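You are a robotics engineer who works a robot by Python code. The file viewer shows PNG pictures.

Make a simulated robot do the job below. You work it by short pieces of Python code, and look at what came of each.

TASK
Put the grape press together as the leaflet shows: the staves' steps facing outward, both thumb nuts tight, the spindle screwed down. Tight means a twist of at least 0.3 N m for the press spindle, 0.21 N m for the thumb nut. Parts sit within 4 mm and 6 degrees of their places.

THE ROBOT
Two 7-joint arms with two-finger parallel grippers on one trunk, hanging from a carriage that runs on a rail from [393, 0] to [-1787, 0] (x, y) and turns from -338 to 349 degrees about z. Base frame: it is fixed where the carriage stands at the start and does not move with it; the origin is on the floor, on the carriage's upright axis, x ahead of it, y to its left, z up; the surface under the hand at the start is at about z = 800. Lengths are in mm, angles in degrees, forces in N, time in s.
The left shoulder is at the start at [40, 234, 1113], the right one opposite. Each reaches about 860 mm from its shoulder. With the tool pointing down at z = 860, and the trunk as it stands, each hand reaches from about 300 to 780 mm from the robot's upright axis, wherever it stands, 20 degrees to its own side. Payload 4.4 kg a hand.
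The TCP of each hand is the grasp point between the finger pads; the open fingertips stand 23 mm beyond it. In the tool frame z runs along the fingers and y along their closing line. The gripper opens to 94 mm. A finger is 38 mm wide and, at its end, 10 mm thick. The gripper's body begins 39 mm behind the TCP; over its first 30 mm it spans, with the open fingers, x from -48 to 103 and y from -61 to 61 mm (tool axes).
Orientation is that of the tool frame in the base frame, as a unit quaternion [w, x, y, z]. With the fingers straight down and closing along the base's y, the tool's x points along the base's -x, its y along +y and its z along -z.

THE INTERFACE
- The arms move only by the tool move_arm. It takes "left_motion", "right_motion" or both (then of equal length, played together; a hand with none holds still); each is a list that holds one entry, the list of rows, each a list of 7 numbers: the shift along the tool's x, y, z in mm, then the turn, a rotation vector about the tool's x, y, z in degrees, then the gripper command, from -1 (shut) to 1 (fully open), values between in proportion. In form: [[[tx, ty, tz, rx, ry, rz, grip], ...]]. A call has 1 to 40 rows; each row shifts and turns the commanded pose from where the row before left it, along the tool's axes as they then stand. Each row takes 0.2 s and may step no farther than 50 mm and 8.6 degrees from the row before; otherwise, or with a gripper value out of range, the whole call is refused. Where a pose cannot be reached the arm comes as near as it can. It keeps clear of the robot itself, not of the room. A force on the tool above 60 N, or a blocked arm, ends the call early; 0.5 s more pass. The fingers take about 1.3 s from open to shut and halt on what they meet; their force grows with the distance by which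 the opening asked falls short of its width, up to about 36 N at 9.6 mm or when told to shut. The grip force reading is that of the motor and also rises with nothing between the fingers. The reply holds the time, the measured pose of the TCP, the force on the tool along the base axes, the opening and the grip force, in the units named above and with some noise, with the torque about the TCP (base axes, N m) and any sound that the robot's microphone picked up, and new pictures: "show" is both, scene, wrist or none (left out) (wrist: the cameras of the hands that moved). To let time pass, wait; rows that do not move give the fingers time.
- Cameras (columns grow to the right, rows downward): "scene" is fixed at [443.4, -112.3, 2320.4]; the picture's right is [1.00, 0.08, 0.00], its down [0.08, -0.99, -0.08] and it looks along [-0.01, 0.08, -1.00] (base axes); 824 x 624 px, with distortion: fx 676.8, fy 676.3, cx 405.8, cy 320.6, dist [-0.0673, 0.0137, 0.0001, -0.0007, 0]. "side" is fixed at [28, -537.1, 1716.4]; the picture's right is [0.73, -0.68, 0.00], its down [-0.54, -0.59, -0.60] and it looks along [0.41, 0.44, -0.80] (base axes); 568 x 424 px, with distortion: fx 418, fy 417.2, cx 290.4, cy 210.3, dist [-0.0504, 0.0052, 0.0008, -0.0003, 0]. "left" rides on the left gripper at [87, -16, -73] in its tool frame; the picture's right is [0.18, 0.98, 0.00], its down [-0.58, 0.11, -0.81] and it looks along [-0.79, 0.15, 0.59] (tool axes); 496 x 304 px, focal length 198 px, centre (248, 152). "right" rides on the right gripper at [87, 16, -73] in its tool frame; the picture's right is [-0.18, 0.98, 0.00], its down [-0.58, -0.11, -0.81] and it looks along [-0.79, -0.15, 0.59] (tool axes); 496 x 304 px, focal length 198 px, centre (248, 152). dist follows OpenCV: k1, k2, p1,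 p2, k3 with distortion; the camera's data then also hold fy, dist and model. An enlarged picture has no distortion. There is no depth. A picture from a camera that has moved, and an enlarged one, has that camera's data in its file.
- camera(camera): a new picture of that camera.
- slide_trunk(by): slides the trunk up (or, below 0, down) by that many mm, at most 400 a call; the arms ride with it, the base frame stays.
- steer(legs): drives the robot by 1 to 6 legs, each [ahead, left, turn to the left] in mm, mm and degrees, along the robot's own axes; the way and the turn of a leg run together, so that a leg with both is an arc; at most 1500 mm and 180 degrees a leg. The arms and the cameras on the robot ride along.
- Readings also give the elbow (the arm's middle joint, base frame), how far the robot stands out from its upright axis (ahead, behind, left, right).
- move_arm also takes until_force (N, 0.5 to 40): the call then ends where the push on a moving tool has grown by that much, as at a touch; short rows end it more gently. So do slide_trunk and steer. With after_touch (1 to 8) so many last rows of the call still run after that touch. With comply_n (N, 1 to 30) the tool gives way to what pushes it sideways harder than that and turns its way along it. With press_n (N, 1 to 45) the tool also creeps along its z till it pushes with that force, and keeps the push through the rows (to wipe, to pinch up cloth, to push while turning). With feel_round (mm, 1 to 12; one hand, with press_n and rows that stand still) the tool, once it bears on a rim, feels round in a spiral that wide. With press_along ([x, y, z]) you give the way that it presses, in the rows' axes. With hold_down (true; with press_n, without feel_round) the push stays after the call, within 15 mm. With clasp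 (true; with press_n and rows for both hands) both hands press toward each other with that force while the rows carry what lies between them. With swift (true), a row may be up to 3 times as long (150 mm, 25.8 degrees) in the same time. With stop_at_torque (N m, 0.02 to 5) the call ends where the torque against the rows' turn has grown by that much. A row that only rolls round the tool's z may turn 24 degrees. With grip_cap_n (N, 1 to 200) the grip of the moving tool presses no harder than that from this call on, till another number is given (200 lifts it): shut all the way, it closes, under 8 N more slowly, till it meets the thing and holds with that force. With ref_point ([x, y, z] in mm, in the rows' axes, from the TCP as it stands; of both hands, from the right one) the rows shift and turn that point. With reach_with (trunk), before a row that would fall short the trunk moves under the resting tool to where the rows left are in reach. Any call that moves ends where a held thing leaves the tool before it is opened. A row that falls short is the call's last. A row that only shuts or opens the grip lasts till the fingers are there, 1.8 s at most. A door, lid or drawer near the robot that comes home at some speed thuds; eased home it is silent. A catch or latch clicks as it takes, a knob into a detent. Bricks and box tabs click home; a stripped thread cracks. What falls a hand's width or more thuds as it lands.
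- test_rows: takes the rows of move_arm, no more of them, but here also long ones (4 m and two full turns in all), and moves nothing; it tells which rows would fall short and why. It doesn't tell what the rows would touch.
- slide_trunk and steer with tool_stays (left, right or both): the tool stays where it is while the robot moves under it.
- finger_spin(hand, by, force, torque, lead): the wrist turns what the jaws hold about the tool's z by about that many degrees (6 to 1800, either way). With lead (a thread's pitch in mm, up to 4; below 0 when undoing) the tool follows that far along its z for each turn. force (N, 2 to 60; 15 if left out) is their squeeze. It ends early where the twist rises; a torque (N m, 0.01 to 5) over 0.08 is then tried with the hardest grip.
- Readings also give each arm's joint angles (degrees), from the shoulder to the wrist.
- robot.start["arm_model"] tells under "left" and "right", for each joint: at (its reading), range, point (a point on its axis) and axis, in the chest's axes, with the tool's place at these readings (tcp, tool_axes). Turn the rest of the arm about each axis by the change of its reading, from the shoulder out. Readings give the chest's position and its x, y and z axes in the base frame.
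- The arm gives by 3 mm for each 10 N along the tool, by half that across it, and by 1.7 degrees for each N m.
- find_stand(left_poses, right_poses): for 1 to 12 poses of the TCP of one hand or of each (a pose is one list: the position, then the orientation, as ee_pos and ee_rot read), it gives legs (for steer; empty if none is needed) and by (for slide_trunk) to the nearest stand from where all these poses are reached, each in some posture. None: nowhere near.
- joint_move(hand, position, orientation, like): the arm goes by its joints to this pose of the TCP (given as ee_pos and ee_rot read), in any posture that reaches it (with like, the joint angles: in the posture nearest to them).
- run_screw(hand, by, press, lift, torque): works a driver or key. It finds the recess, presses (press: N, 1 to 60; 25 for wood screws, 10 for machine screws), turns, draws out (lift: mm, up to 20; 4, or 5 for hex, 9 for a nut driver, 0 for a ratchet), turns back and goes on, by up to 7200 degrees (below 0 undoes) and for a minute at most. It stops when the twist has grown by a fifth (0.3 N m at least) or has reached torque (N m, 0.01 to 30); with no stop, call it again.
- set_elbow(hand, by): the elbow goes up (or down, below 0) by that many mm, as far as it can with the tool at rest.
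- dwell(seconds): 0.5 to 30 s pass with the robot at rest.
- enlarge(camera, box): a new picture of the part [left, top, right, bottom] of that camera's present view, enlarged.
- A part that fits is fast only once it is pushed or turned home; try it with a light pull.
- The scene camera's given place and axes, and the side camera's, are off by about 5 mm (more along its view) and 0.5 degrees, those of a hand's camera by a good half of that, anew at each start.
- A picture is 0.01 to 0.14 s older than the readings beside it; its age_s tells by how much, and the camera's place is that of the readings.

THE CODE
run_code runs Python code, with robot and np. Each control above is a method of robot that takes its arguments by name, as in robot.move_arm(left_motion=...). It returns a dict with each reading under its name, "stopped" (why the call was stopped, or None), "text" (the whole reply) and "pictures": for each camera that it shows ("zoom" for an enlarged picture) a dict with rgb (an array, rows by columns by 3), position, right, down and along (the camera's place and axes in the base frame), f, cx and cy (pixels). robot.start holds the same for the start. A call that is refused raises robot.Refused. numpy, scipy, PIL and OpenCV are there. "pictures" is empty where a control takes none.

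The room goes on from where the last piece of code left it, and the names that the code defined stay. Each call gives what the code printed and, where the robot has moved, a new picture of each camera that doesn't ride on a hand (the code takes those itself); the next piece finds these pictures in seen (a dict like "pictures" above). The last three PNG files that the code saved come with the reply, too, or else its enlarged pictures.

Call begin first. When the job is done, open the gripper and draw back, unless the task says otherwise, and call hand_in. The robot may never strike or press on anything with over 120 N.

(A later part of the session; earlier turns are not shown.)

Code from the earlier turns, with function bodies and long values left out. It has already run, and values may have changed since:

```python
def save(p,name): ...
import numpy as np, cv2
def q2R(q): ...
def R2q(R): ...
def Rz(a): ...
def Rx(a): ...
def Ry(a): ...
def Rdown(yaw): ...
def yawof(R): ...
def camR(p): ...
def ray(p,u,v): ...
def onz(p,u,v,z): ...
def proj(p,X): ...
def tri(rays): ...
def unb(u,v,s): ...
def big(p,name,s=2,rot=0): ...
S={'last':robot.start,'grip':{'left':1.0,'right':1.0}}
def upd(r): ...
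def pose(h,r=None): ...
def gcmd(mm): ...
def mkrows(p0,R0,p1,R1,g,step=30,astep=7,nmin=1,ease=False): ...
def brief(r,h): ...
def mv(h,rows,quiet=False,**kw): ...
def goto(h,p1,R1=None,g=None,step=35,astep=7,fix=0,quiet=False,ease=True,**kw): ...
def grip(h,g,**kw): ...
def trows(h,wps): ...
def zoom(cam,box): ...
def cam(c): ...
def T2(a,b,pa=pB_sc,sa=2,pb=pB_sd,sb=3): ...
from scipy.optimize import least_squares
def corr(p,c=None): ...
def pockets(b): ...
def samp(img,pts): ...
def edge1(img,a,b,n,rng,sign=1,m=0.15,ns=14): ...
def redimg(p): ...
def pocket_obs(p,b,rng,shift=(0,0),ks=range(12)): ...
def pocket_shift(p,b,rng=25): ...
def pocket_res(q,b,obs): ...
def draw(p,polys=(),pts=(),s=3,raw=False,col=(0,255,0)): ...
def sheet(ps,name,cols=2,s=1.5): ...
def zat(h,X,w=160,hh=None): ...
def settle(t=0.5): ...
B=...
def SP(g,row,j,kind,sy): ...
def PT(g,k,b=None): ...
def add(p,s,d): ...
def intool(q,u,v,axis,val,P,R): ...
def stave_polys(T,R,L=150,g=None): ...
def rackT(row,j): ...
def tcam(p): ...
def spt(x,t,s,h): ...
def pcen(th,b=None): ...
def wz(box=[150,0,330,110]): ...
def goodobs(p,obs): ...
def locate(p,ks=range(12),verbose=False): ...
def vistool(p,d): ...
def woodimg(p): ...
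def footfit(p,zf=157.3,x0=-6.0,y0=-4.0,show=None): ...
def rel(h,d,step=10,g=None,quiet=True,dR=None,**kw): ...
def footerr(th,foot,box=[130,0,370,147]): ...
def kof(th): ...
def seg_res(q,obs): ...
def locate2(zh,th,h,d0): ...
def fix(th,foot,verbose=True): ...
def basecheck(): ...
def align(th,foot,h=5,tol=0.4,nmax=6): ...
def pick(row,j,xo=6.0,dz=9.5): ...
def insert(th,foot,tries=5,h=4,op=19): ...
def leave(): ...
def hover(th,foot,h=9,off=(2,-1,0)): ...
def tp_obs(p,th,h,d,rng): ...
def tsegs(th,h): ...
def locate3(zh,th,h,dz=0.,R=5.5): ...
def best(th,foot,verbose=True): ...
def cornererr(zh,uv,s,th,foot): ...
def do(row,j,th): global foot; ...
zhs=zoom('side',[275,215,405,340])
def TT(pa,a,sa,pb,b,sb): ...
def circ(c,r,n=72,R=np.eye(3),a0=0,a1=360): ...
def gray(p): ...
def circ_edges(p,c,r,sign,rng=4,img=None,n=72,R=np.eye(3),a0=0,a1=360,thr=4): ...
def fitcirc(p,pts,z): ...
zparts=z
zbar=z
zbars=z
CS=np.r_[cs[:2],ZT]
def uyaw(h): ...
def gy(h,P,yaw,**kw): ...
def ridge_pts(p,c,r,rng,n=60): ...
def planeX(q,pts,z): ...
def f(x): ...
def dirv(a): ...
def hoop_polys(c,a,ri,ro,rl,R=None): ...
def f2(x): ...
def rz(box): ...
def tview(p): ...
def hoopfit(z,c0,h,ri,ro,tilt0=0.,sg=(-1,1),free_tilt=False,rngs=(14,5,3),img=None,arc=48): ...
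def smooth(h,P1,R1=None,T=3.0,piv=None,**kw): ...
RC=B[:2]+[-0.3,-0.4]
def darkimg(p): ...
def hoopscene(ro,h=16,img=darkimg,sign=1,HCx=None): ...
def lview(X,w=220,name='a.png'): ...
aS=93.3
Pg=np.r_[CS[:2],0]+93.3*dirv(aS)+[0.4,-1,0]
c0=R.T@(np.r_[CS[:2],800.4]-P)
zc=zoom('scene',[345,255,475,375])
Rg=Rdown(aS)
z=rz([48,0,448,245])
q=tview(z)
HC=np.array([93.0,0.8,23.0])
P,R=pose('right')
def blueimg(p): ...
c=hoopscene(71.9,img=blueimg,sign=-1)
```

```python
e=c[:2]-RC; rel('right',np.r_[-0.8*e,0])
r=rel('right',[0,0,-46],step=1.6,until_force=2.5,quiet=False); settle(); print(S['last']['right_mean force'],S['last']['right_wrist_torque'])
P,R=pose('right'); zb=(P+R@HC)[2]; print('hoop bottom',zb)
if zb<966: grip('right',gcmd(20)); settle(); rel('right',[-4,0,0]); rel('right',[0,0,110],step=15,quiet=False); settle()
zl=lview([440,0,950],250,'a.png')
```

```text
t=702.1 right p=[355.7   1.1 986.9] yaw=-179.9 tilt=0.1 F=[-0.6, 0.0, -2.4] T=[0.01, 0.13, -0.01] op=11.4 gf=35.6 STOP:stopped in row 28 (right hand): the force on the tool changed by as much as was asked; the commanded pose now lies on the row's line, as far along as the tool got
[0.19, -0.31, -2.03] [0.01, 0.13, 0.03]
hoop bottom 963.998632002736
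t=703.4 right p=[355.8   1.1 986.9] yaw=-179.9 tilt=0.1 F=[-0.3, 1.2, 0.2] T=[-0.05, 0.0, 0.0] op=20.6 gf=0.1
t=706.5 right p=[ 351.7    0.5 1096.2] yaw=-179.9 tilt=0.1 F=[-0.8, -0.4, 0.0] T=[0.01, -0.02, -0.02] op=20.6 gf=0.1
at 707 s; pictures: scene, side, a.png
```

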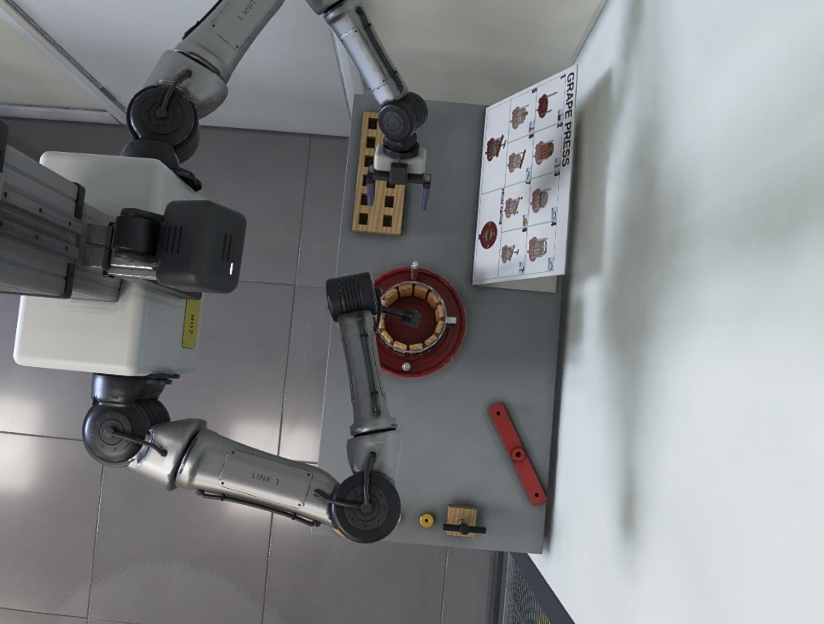

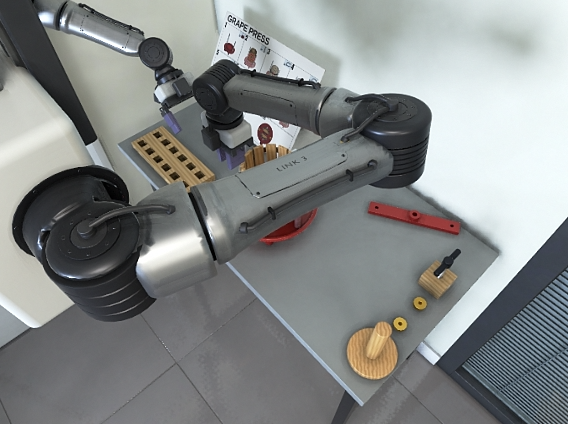

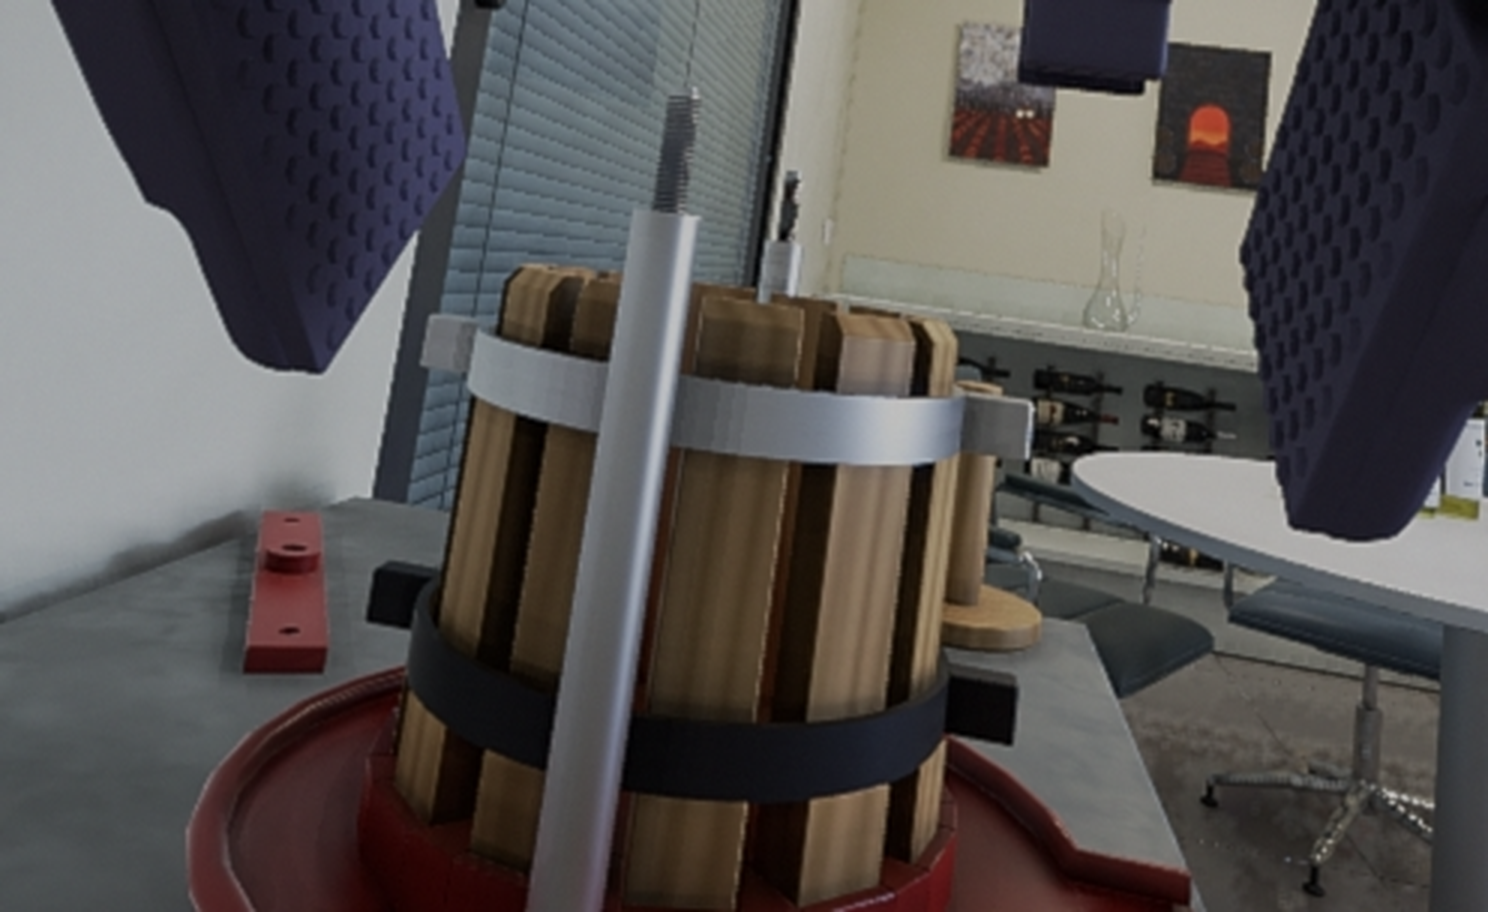

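```python
zp_s=zoom('side',[340,240,470,390]); zp_s['cam']='side'; big(zp_s,'a.png',3)
for n,a,b in [('hole+y',(646,195),(245,263)),('hole-y',(1057,1067),(1356,531)),('boss',(857,634),(804,362)),('c1',(531,143),(121,308)),('c2',(676,75),(156,170)),('c3',(1170,1118),(1476,485)),('c4',(1027,1188),(1464,630))]:
    print(n,TT(zbar,a,2,zbars,b,3))
print('spindle top',TT(zparts,(1361,772),2,zbars,(1309,1039),3))
print('plunger top',TT(zparts,(256,747),2,zhs,(1288,1152),3))
```

```text
hole+y (array([ 661.56, -181.97,  811.65]), 0.4)
hole-y (array([ 761.25, -354.84,  811.51]), 0.5)
boss (array([ 711.08, -268.36,  821.85]), 0.4)
c1 (array([ 636.58, -173.38,  811.97]), 0.2)
c2 (array([ 666.03, -156.4 ,  811.55]), 0.3)
c3 (array([ 785.7 , -363.38,  811.21]), 0.4)
c4 (array([ 756.67, -380.06,  812.23]), 0.5)
spindle top (array([ 596.82, -422.59,  910.68]), 0.2)
plunger top (array([ 356.34, -430.69,  945.54]), 0.2)
at 707 s; pictures: a.png
```

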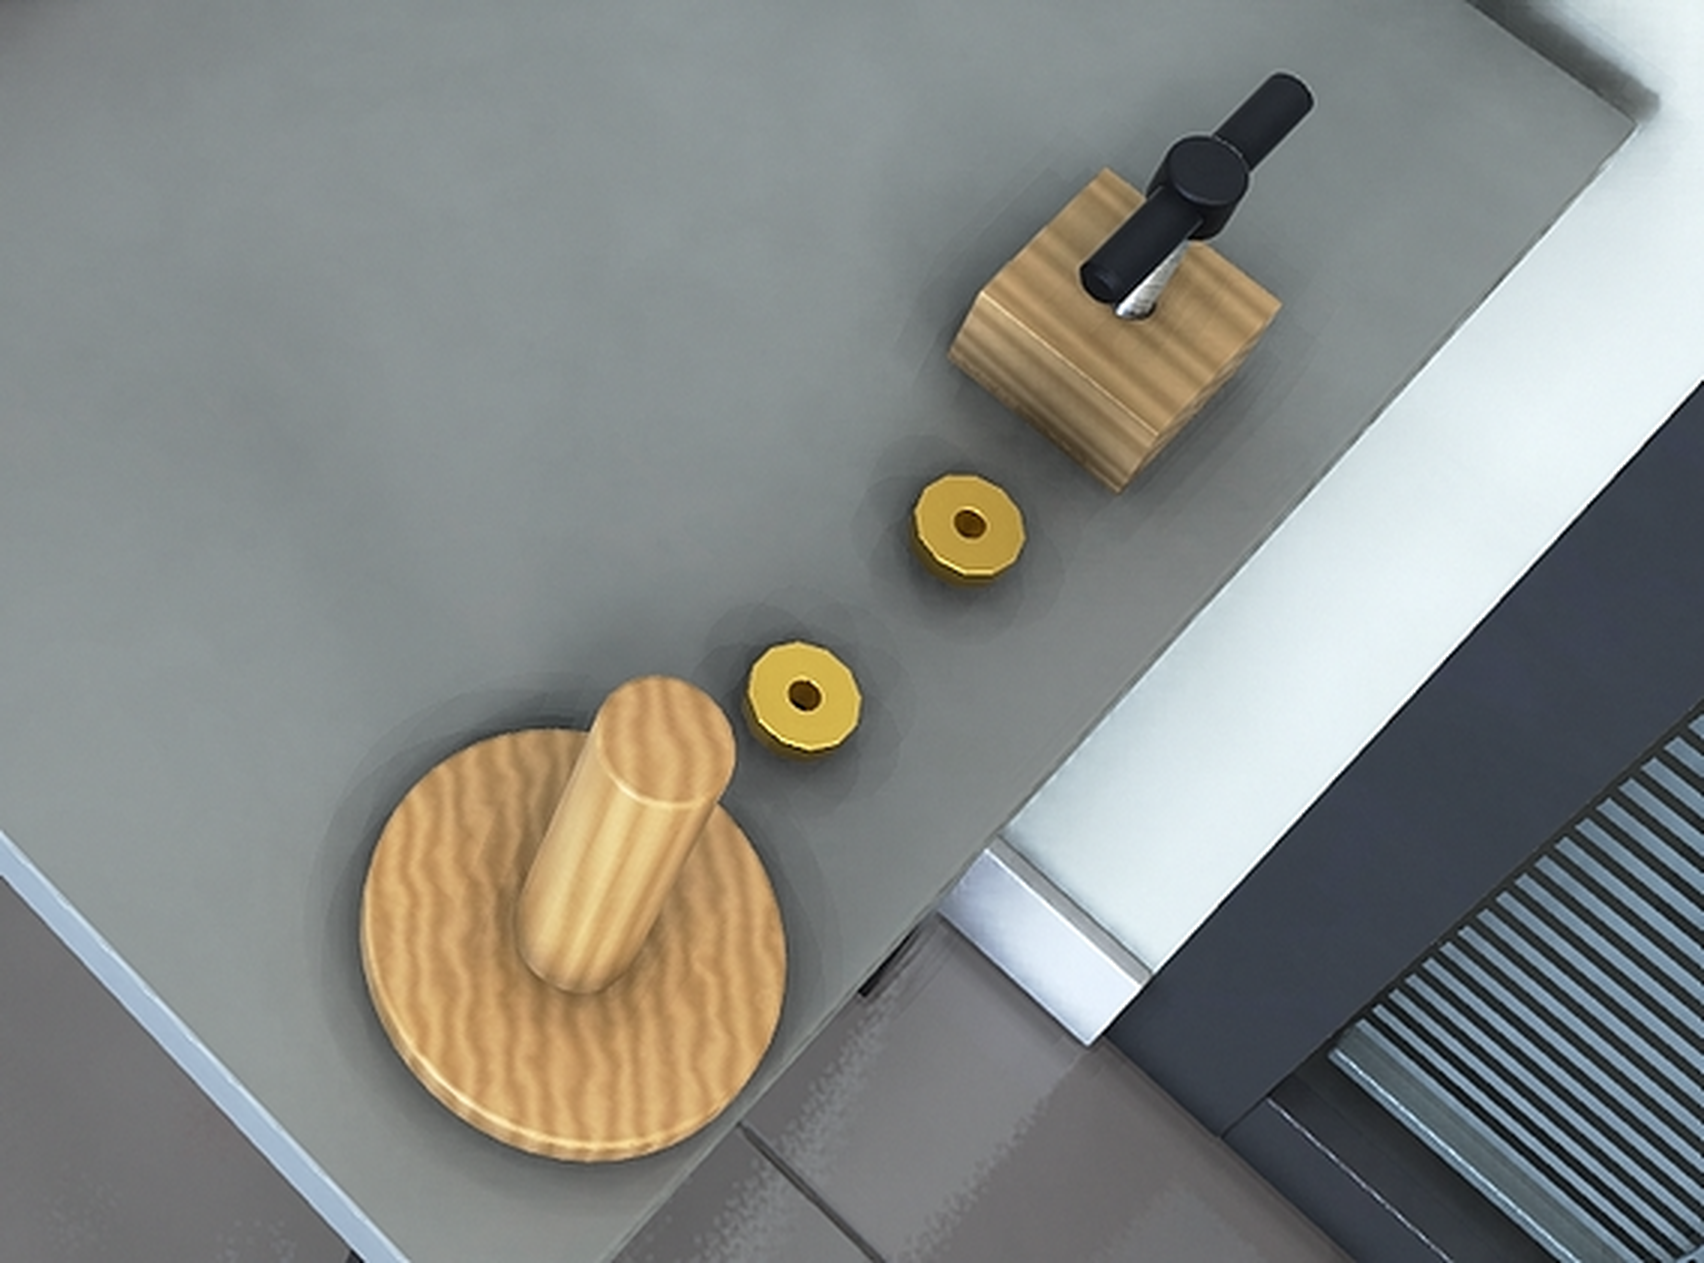

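```python
for n,a,b in [('nut1',(697,659),(804,696)),('nut2',(1004,686),(970,524)),('plunger',(256,747),(665,740)),('blk a',(1218,561),(982,293)),('blk b',(1473,583),(1107,168)),('blk c',(1452,845),(1281,303)),('blk d',(1197,823),(1156,438))]:
    print(n,TT(zparts,a,2,zp_s,b,3))
print('disc',fitcirc(zparts,circ_edges(zparts,[356.3,-430.7,813],54.5,-1,6,img=woodimg(zparts)),813))
print('nut',fitcirc(zparts,circ_edges(zparts,onz(corr(zparts),*unb(697,659,2),812),15,-1,5,img=woodimg(zparts)),812))
PL=np.array([356.3,-430.9,945.5])
gy('right',[380,-200,1100],120,g=gcmd(62)); gy('right',[356.3,-431,1080],60); gy('right',PL+[0,0,45],0); settle()
z=rz([98,0,398,184]); P,R=pose('right'); q=tview(z); c=R.T@(PL-P); print(c)
draw(q,[circ(c,16),circ(c+[0,0,133],54.5)],s=2.5).save('a.png')
```

```text
nut1 (array([ 449.22, -431.04,  814.74]), 0.4)
nut2 (array([ 521.74, -430.88,  815.21]), 0.3)
plunger (array([ 356.33, -430.53,  945.96]), 0.2)
blk a (array([ 567.52, -393.29,  839.17]), 0.2)
blk b (array([ 626.79, -393.06,  839.25]), 0.2)
blk c (array([ 626.44, -452.17,  839.84]), 0.6)
blk d (array([ 567.46, -452.72,  837.95]), 0.7)
disc (array([ 356.4 , -430.21,   54.7 ]), np.float64(0.2412430261580134), 72)
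nut (array([ 449.18, -431.81,   15.23]), np.float64(0.10646937895661868), 72)
t=709.6 right p=[ 378.7 -201.  1100.7] yaw=120.0 tilt=0.2 F=[-0.1, -0.4, -0.2] T=[0.01, -0.02, 0.02] op=62.4 gf=0.0
t=712.2 right p=[ 358.3 -431.7 1081.3] yaw=60.1 tilt=0.4 F=[-0.7, -1.1, 0.7] T=[0.01, 0.02, -0.01] op=62.4 gf=0.1
t=714.8 right p=[ 355.9 -429.1  990.6] yaw=0.1 tilt=0.3 F=[0.1, -0.4, 0.0] T=[0.01, -0.02, -0.01] op=62.4 gf=0.1
[-0.78 -1.78 45.29]
at 715 s; pictures: scene, side, a.png
```

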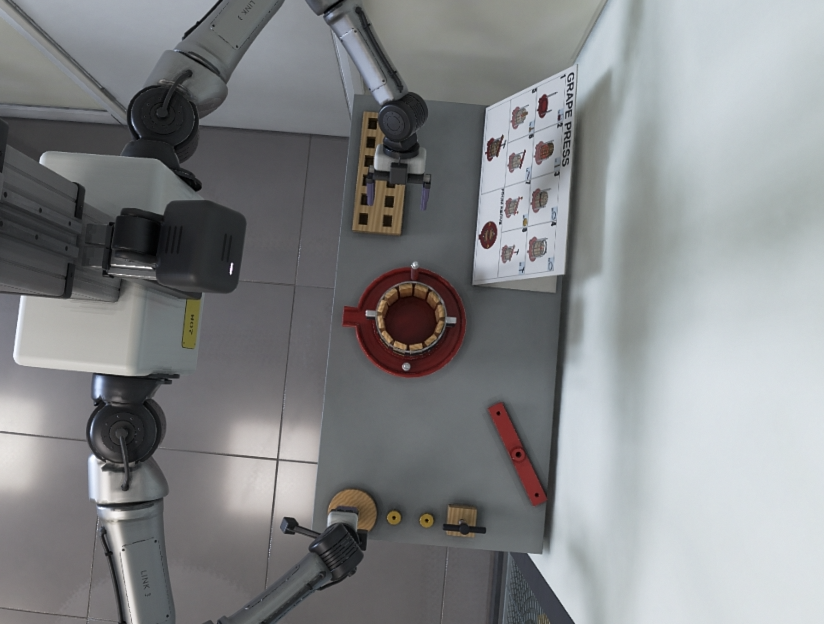

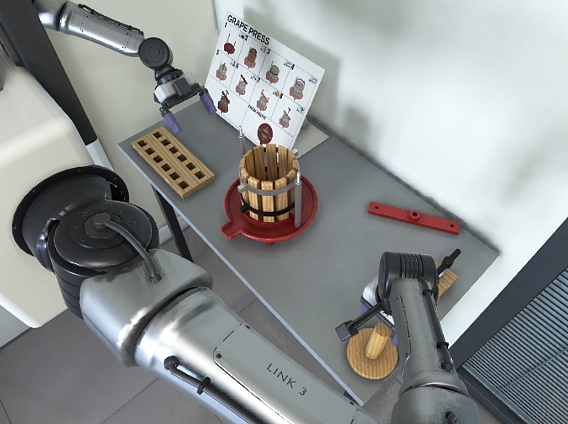

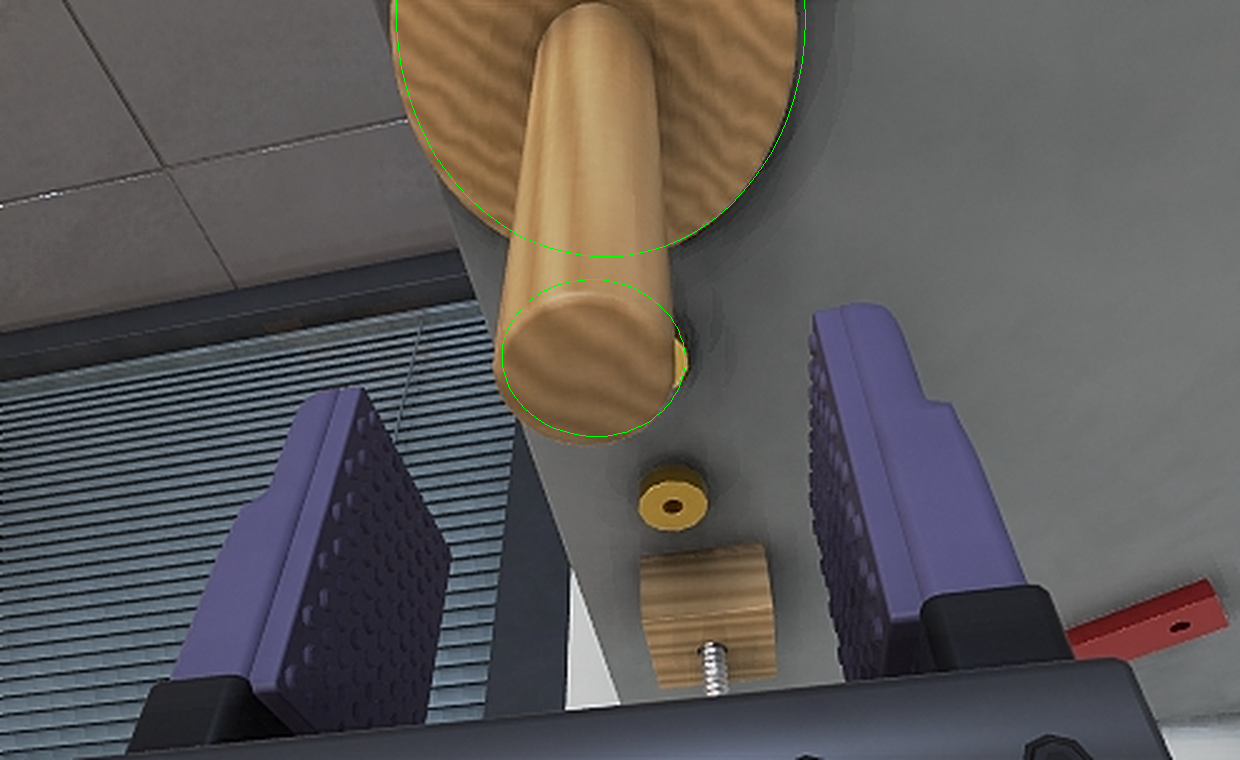

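```python
P,R=pose('right'); d=R@np.array([-2.4,-3.6,0]); 
rel('right',[d[0],d[1],-20],step=10,dR=Rdown(0)@R.T)
r=rel('right',[0,0,939-pose('right')[0][2]],step=5,until_force=4,quiet=False)
grip('right',-1); settle(); zg=pose('right')[0][2]
rel('right',[0,0,20],step=5); settle(); print(S['last']['right_mean force'])
P,R=pose('right'); ZD=zg-800.4
smooth('right',[P[0],P[1],1060+ZD],T=3)
z=rz([98,0,398,184]); q=tview(z); img=woodimg(z)
c=np.array([0,0.8,ZD-13.]); 
for rng in (10,4):
    pts=circ_edges(q,c,54.7,-1,rng,img=img,a0=70,a1=290,n=60); X=planeX(q,pts,c[2]); s=least_squares(lambda x:np.hypot(X[:,0]-x[0],X[:,1]-x[1])-x[2],[c[0],c[1],54.7],loss='cauchy',f_scale=0.2); c[:2]=s.x[:2]
print(ZD,s.x,len(pts)); DC=np.r_[c[:2],ZD]
draw(q,[circ(c,s.x[2])],s=2.5).save('a.png')
smooth('right',[B[0],B[1]-1,1060],Rdown(0),piv=DC,T=4); smooth('right',[B[0],B[1]-1,1004],Rdown(0),piv=DC,T=2); settle()
z=rz([98,0,398,184]); big(z,'b.png',2.5)
zc=zoom('scene',[358,272,462,368]); zc['cam']='scene'; P,R=pose('right'); draw(zc,[circ(np.r_[RC,(P+R@DC)[2]+13],54.7)],s=1.7).save('c.png')
```

```text
t=717.8 right p=[ 358.8 -432.1  940.9] yaw=-0.2 tilt=0.0 F=[0.1, -0.2, 0.0] T=[0.0, 0.01, 0.01] op=62.4 gf=0.0
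t=719.0 right p=[ 358.7 -432.   941. ] yaw=-0.2 tilt=0.0 F=[0.8, 0.6, 0.0] T=[-0.03, -0.03, -0.01] op=31.2 gf=35.9
[0.3, 0.04, -1.32]
t=724.5 right p=[ 357.5 -431.9 1200.1] yaw=-0.2 tilt=0.1 F=[-1.0, 0.1, -1.2] T=[-0.01, 0.01, 0.01] op=31.2 gf=36.3
140.60000000000002 [ 1.98 -0.2  54.43] 43
t=728.8 right p=[ 449.6    0.8 1200.5] yaw=0.1 tilt=0.3 F=[-0.1, -0.6, -1.0] T=[0.02, 0.02, -0.02] op=31.2 gf=35.3
t=731.1 right p=[ 447.7    0.4 1143.6] yaw=0.1 tilt=0.2 F=[0.6, 0.3, -1.2] T=[-0.01, -0.04, 0.03] op=31.2 gf=36.0
at 732 s; pictures: scene, side, a.png, b.png, c.png
```

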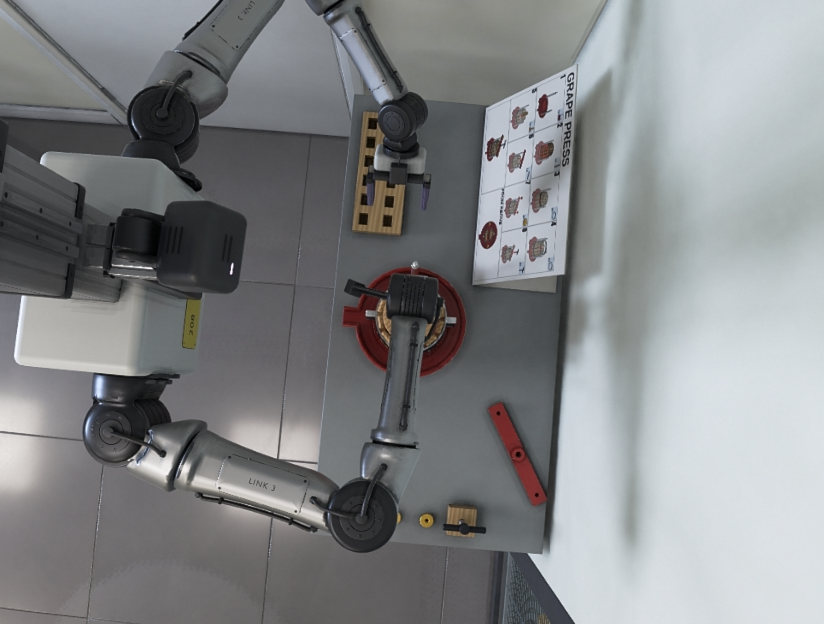

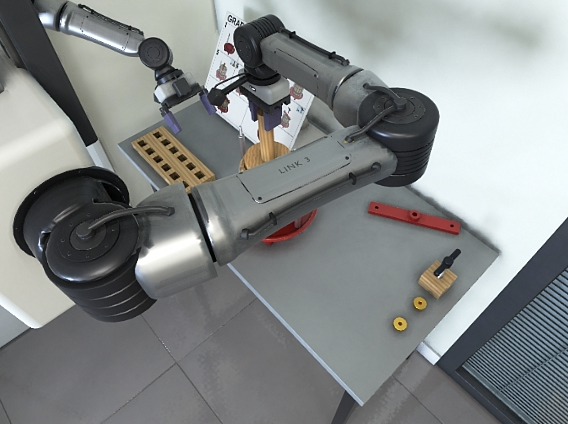

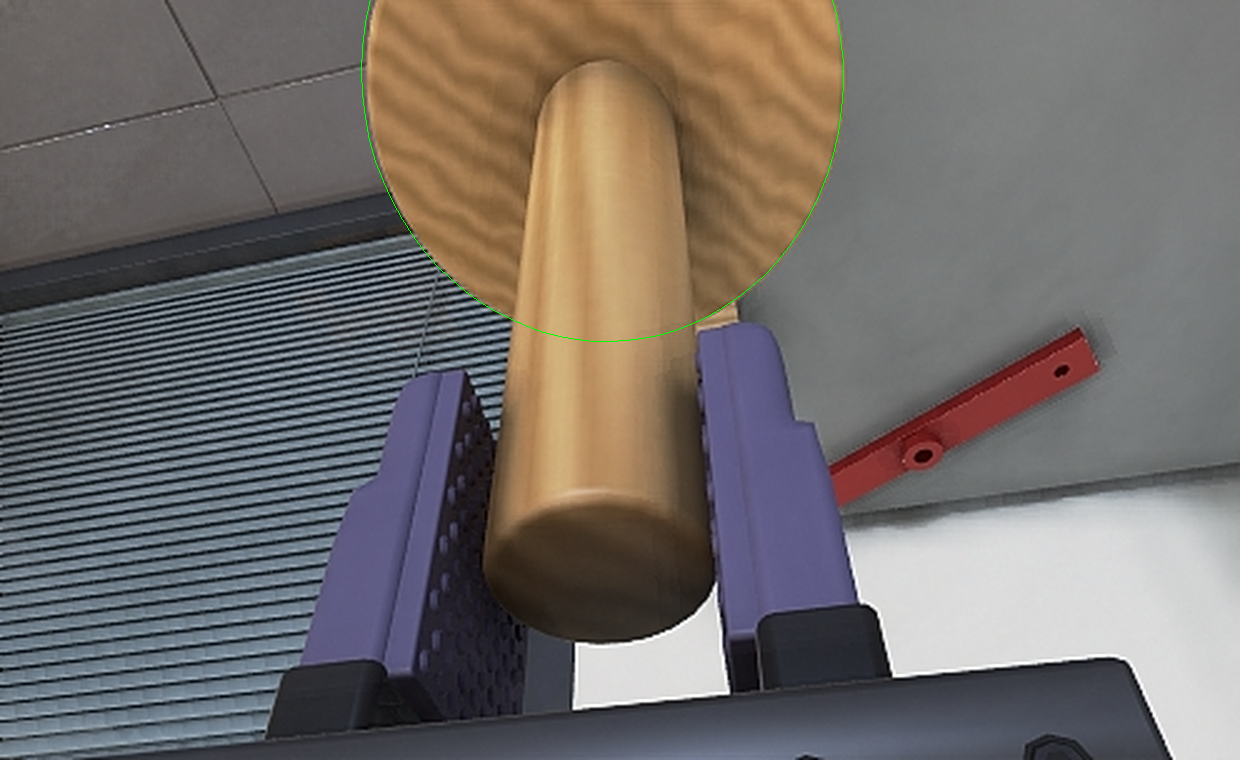

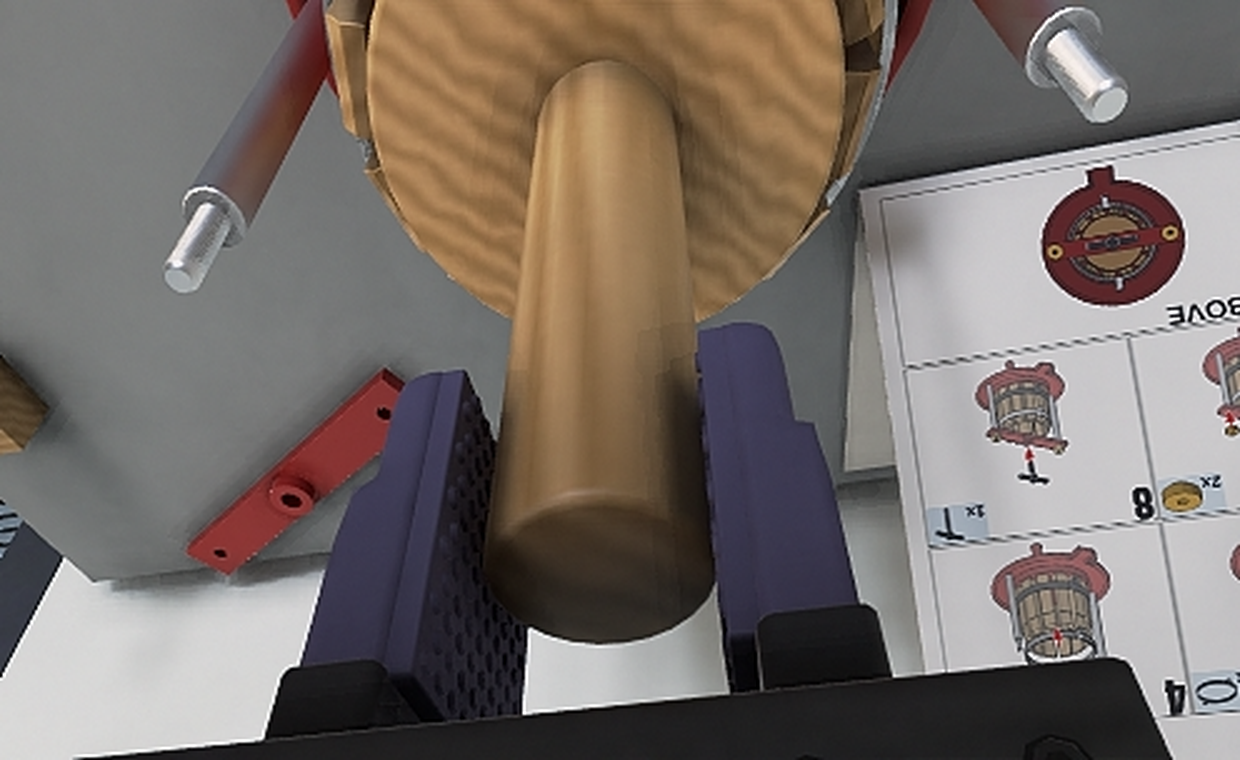

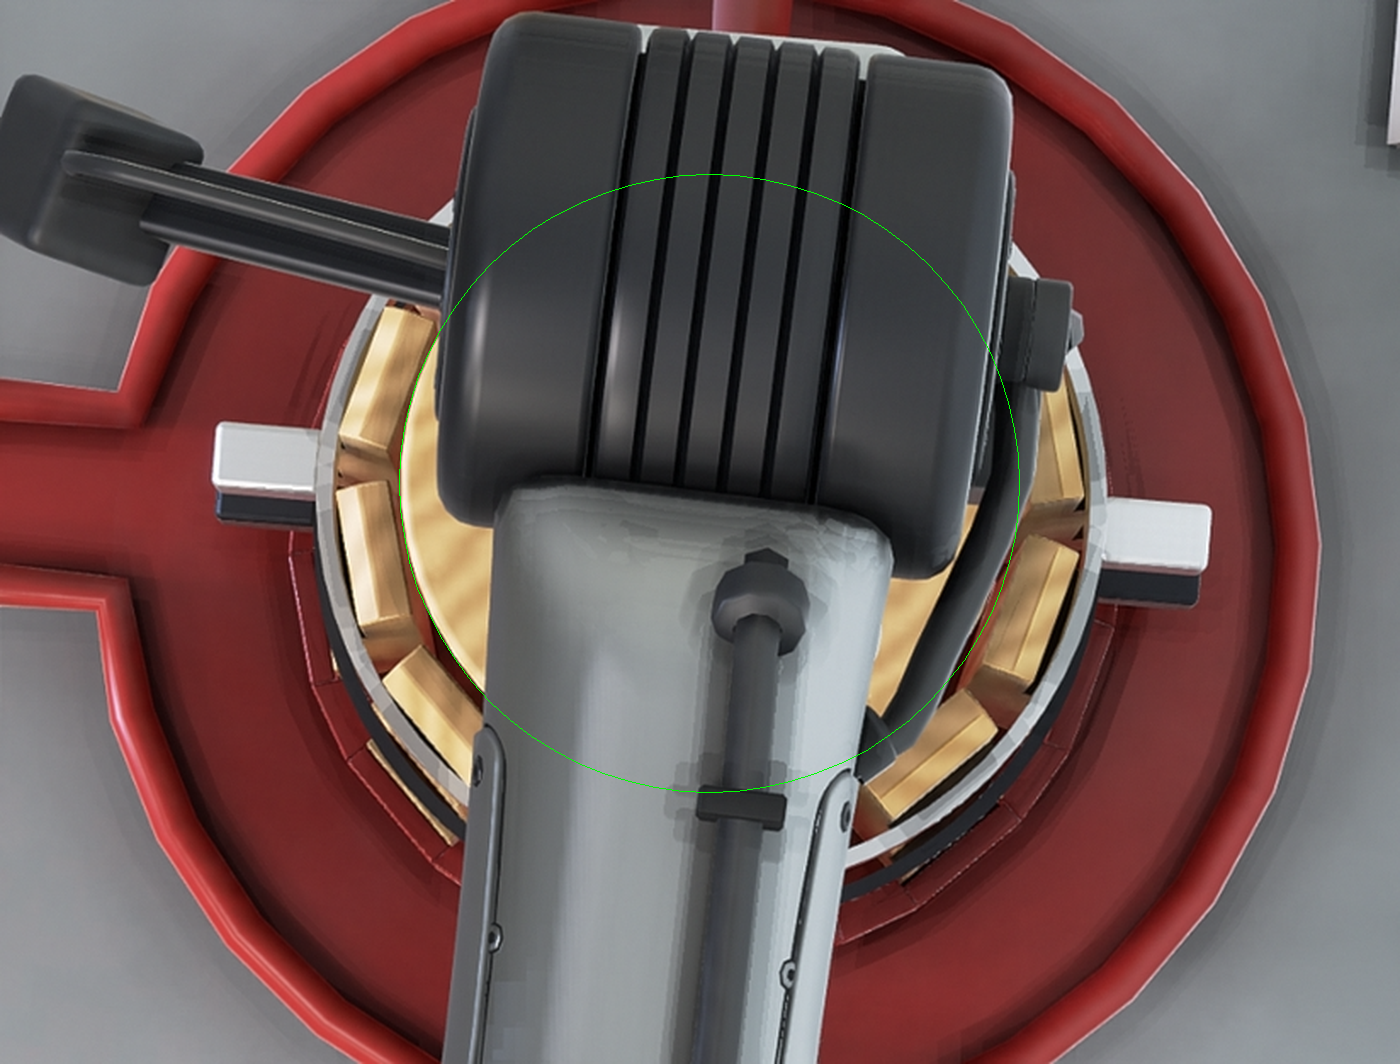

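```python
q=corr(z); X=[onz(q,*unb(*uv,2.5),1041.5) for uv in [(180,278),(1108,102)]]; print(X)
Pc,Rv=vistool(z,np.zeros(3)); e=(Pc+Rv@DC)[:2]-np.mean(X,0)[:2]; print(e)
if np.abs(e).max()<3:
    rel('right',np.r_[-0.6*e,0])
    r=rel('right',[0,0,-20],step=2.5,until_force=2.5,quiet=False)
    if not r['stopped']: r=rel('right',[0,0,-105],step=5,until_force=3,quiet=False)
    if not r['stopped']: r=rel('right',[0,0,-20],step=2,until_force=3,quiet=False)
settle(); P,R=pose('right'); print('disc bottom',P+R@DC,S['last']['right_mean force'])
z=rz([98,0,398,184]); big(z,'a.png',2.5)
```

```text
[array([ 448.73,  -98.59, 1041.5 ]), array([ 449.76,  104.92, 1041.5 ])]
[-2.05 -0.26]
t=734.2 right p=[ 450.2    0.2 1123.9] yaw=0.1 tilt=0.3 F=[-0.5, 0.5, -1.5] T=[0.01, -0.01, -0.02] op=31.2 gf=35.8
t=738.8 right p=[ 450.2    0.7 1018.5] yaw=0.0 tilt=0.2 F=[-0.3, -0.3, -1.0] T=[0.0, 0.0, -0.02] op=31.2 gf=35.9
t=740.9 right p=[ 449.1    0.6 1006.5] yaw=0.1 tilt=0.2 F=[-0.3, -0.5, -1.7] T=[0.0, -0.01, 0.02] op=31.2 gf=36.6 STOP:stopped in row 8 (right hand): the force on the tool changed by as much as was asked; the commanded pose now lies on the row's line, as far along as the tool got
disc bottom [447.68   0.5  865.99] [-0.27, -0.06, -1.78]
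at 741 s; pictures: scene, side, a.png
```

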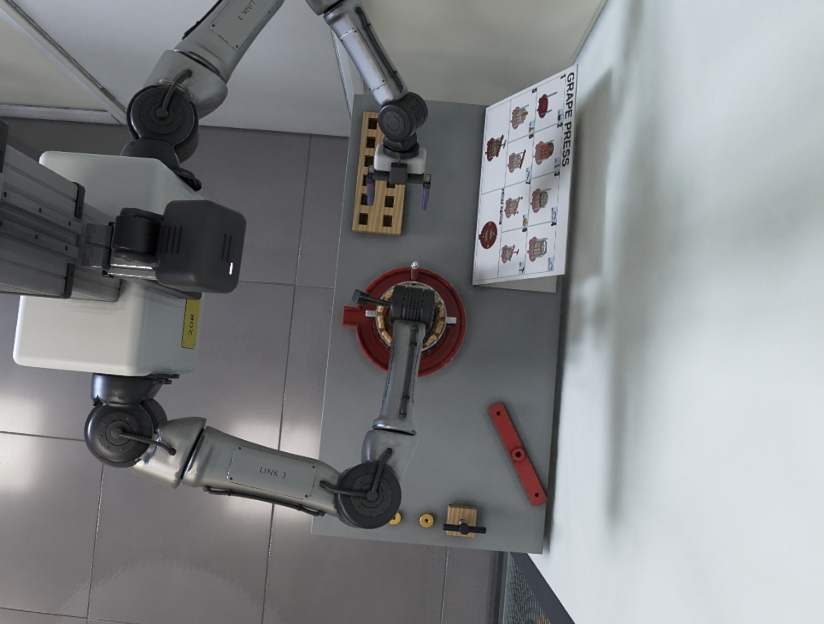

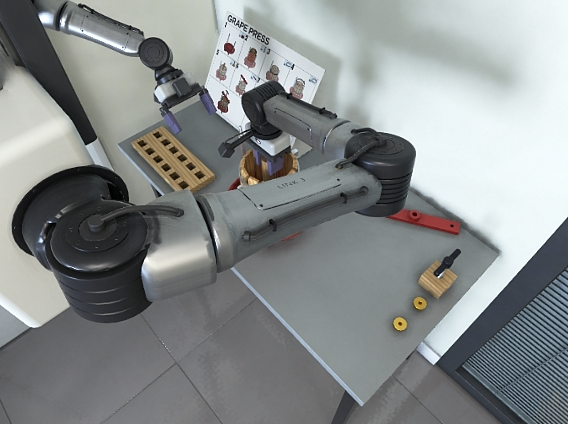

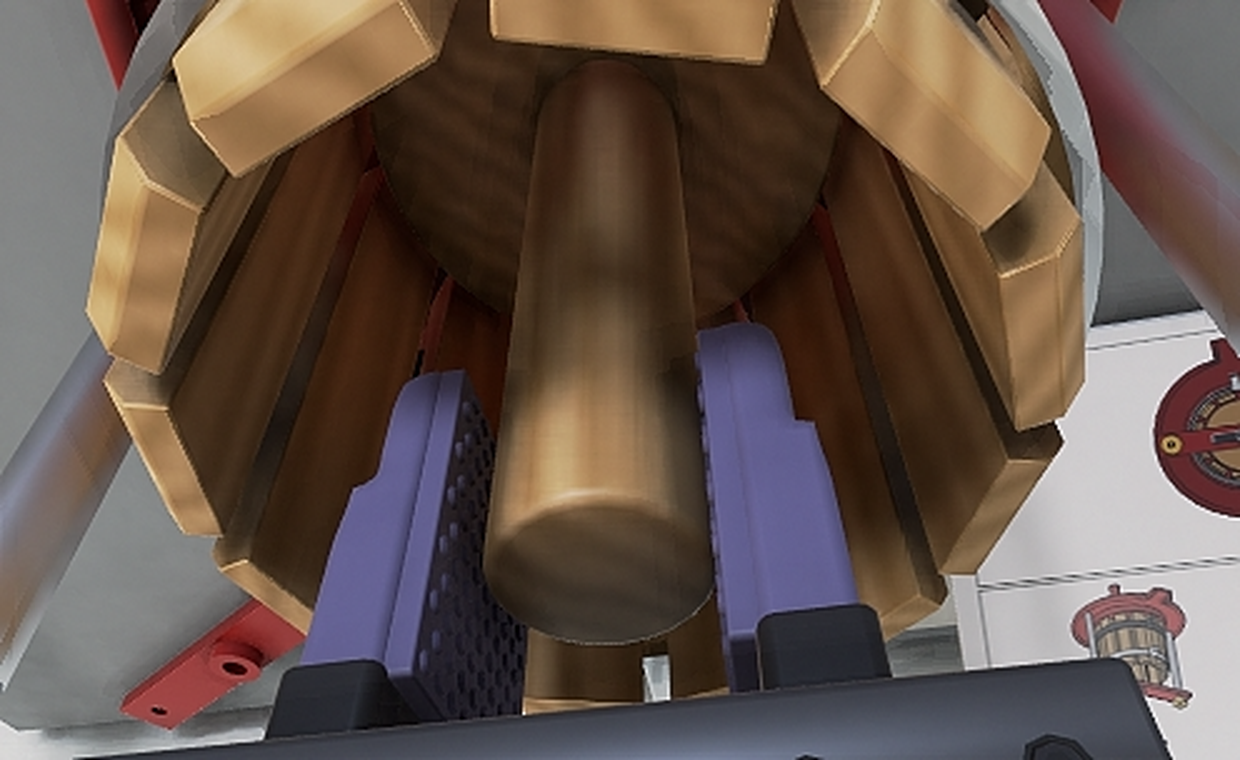

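```python
grip('right',gcmd(46)); settle(); rel('right',[0,0,110],step=12)
print('wall foot',onz(corr(zp_s),*unb(1090,1045,3),0),onz(corr(zp_s),*unb(940,915,3),0))
gy('right',[560,-230,1120],-30,g=gcmd(58))
goto('left',[420,330,1150],-90)
r=upd(robot.slide_trunk(by=-140)); brief(r,'right'); brief(r,'left')
BC=np.array([711.3,-268.4,811.7]); aBar=120.0; Pg=BC+47*dirv(aBar)
print(trows('right',[(np.r_[Pg[:2],950],-60),(np.r_[Pg[:2],823],-60)]))
gy('right',np.r_[Pg[:2],950],-60); gy('right',np.r_[Pg[:2],855],-60,step=20); settle(); print(S['last']['right_elbow'],S['last']['right_joint angles'])
def bar_polys(c,R):
    return [np.array([c+R@[sx*119.8,sy*17,0] for sx,sy in[(1,1),(1,-1),(-1,-1),(-1,1)]]),circ(c+R@[100,0,0],4.7),circ(c+R@[-100,0,0],4.7)]
z=rz([98,0,398,184]); P,R=pose('right'); q=tview(z); c=R.T@(BC-P); print(c)
draw(q,bar_polys(c,R.T@Rz(aBar))+[circ(c-[0,0,10],13.5)],s=2.5).save('a.png')
```

```text
t=742.4 right p=[ 449.3    0.8 1006.7] yaw=0.1 tilt=0.4 F=[0.0, -0.4, -1.3] T=[-0.02, 0.03, 0.01] op=46.3 gf=0.0
wall foot [ 793.72 -545.25    0.  ] [ 791.09 -457.87    0.  ]
t=747.8 right p=[ 558.6 -229.7 1119.7] yaw=-30.3 tilt=0.5 F=[-1.4, 0.4, -0.8] T=[-0.02, 0.01, 0.0] op=58.5 gf=0.1
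t=750.0 left p=[ 418.3  329.2 1151.7] yaw=-90.0 tilt=0.2 F=[-0.7, 0.2, 0.5] T=[0.02, -0.01, -0.01] op=94.0 gf=0.1
t=752.2 right p=[ 558.4 -229.7  978.8] yaw=-30.3 tilt=0.2 F=[0.8, 0.2, -0.5] T=[0.0, 0.01, 0.02] op=58.5 gf=0.0
t=752.2 left p=[ 420.3  329.6 1011. ] yaw=-90.0 tilt=0.0 F=[0.0, 0.2, 0.5] T=[-0.02, 0.01, -0.02] op=94.0 gf=0.1
every row is in reach
t=754.1 right p=[ 686.5 -227.8  950. ] yaw=-60.0 tilt=0.3 F=[0.1, 0.1, -0.6] T=[-0.01, 0.01, -0.02] op=58.5 gf=0.0
t=755.8 right p=[ 689.  -227.5  854.5] yaw=-59.9 tilt=0.5 F=[0.4, 0.5, 0.1] T=[0.03, 0.0, -0.01] op=58.5 gf=0.1
[393.9, -333.9, 1105.2] [76.8, 20.3, -94.8, 45.2, 87.4, -74.4, 85.8]
[-46.33  -1.83  43.47]
at 756 s; pictures: scene, side, a.png
```

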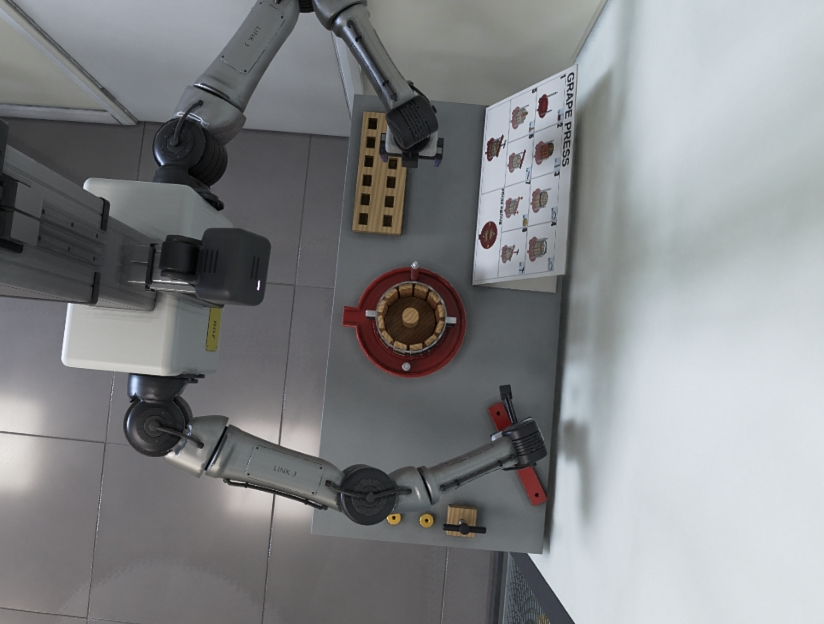

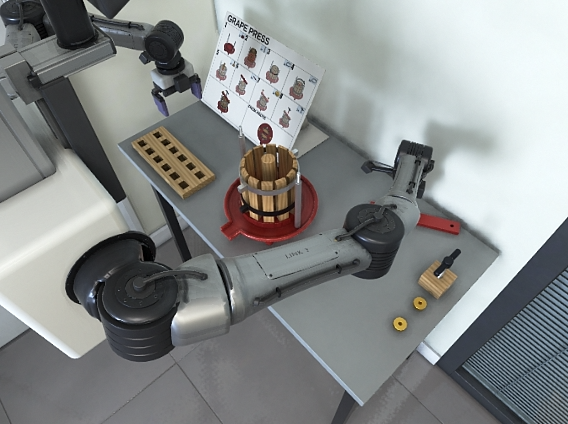

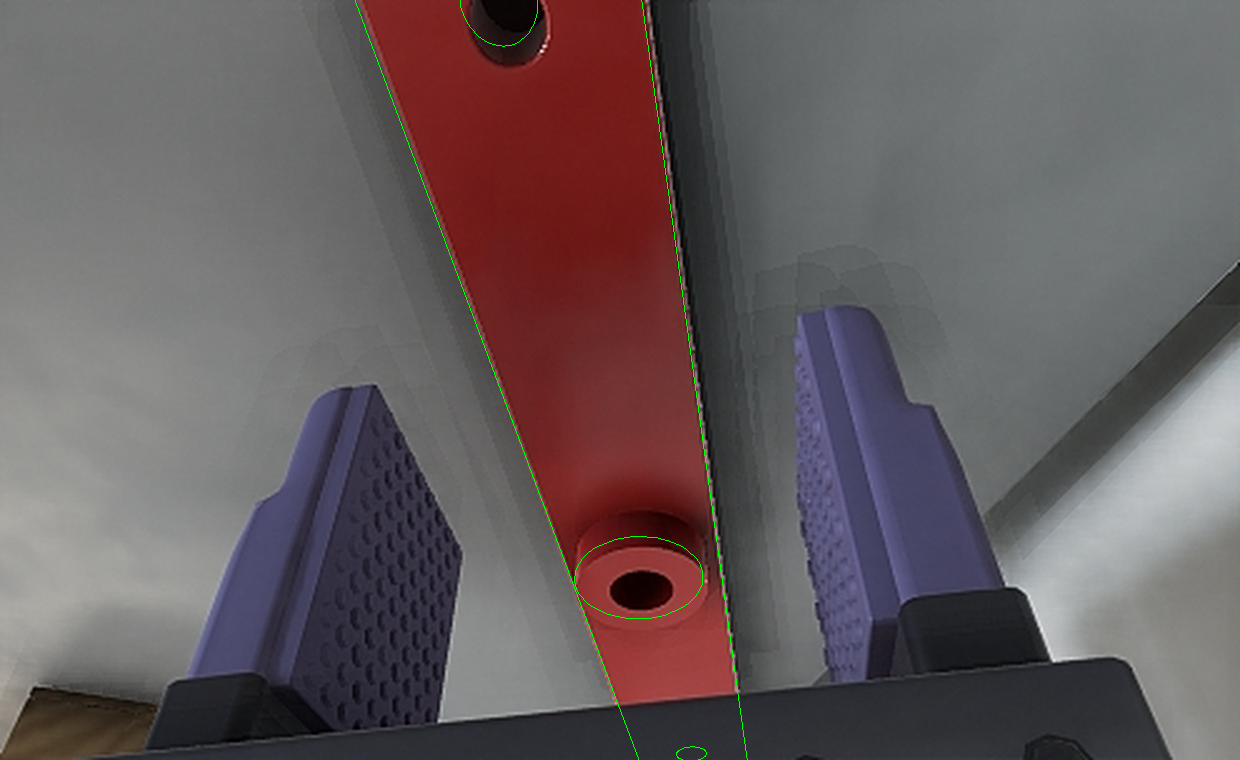

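```python
P,R=pose('right'); d=R@np.array([-1.0,-1.8,0]); rel('right',[d[0],d[1],-15],step=8,dR=Rdown(-60)@R.T)
r=rel('right',[0,0,-22],step=2,until_force=3,quiet=False); settle()
assert pose('right')[0][2]<828
rel('right',[0,0,1.5]); grip('right',-1); settle()
z0_=rz([98,0,398,184])
r=rel('right',[-2,0,16],step=3,quiet=False); settle(3); print(S['last']['right_mean force'],S['last']['right_wrist_torque'])
z=rz([98,0,398,184]); sheet([z0_,z],'a.png',1,2.2)
```

```text
t=759.8 right p=[ 688.7 -228.7  823.4] yaw=-60.0 tilt=0.4 F=[-0.7, -0.6, -0.6] T=[-0.01, -0.01, -0.03] op=58.5 gf=0.6 STOP:stopped in row 11 (right hand): the force on the tool changed by as much as was asked; the commanded pose now lies on the row's line, as far along as the tool got
t=761.7 right p=[ 689.3 -229.8  825.8] yaw=-60.1 tilt=0.3 F=[-0.1, 0.7, 1.0] T=[-0.05, 0.11, 0.04] op=34.1 gf=35.5
t=764.5 right p=[ 685.9 -227.7  839.5] yaw=-60.2 tilt=0.4 F=[-1.4, -0.2, -6.4] T=[0.29, 0.14, 0.01] op=34.0 gf=35.9
[-0.04, -0.02, -6.95] [0.29, 0.16, -0.01]
at 768 s; pictures: scene, side, a.png
```

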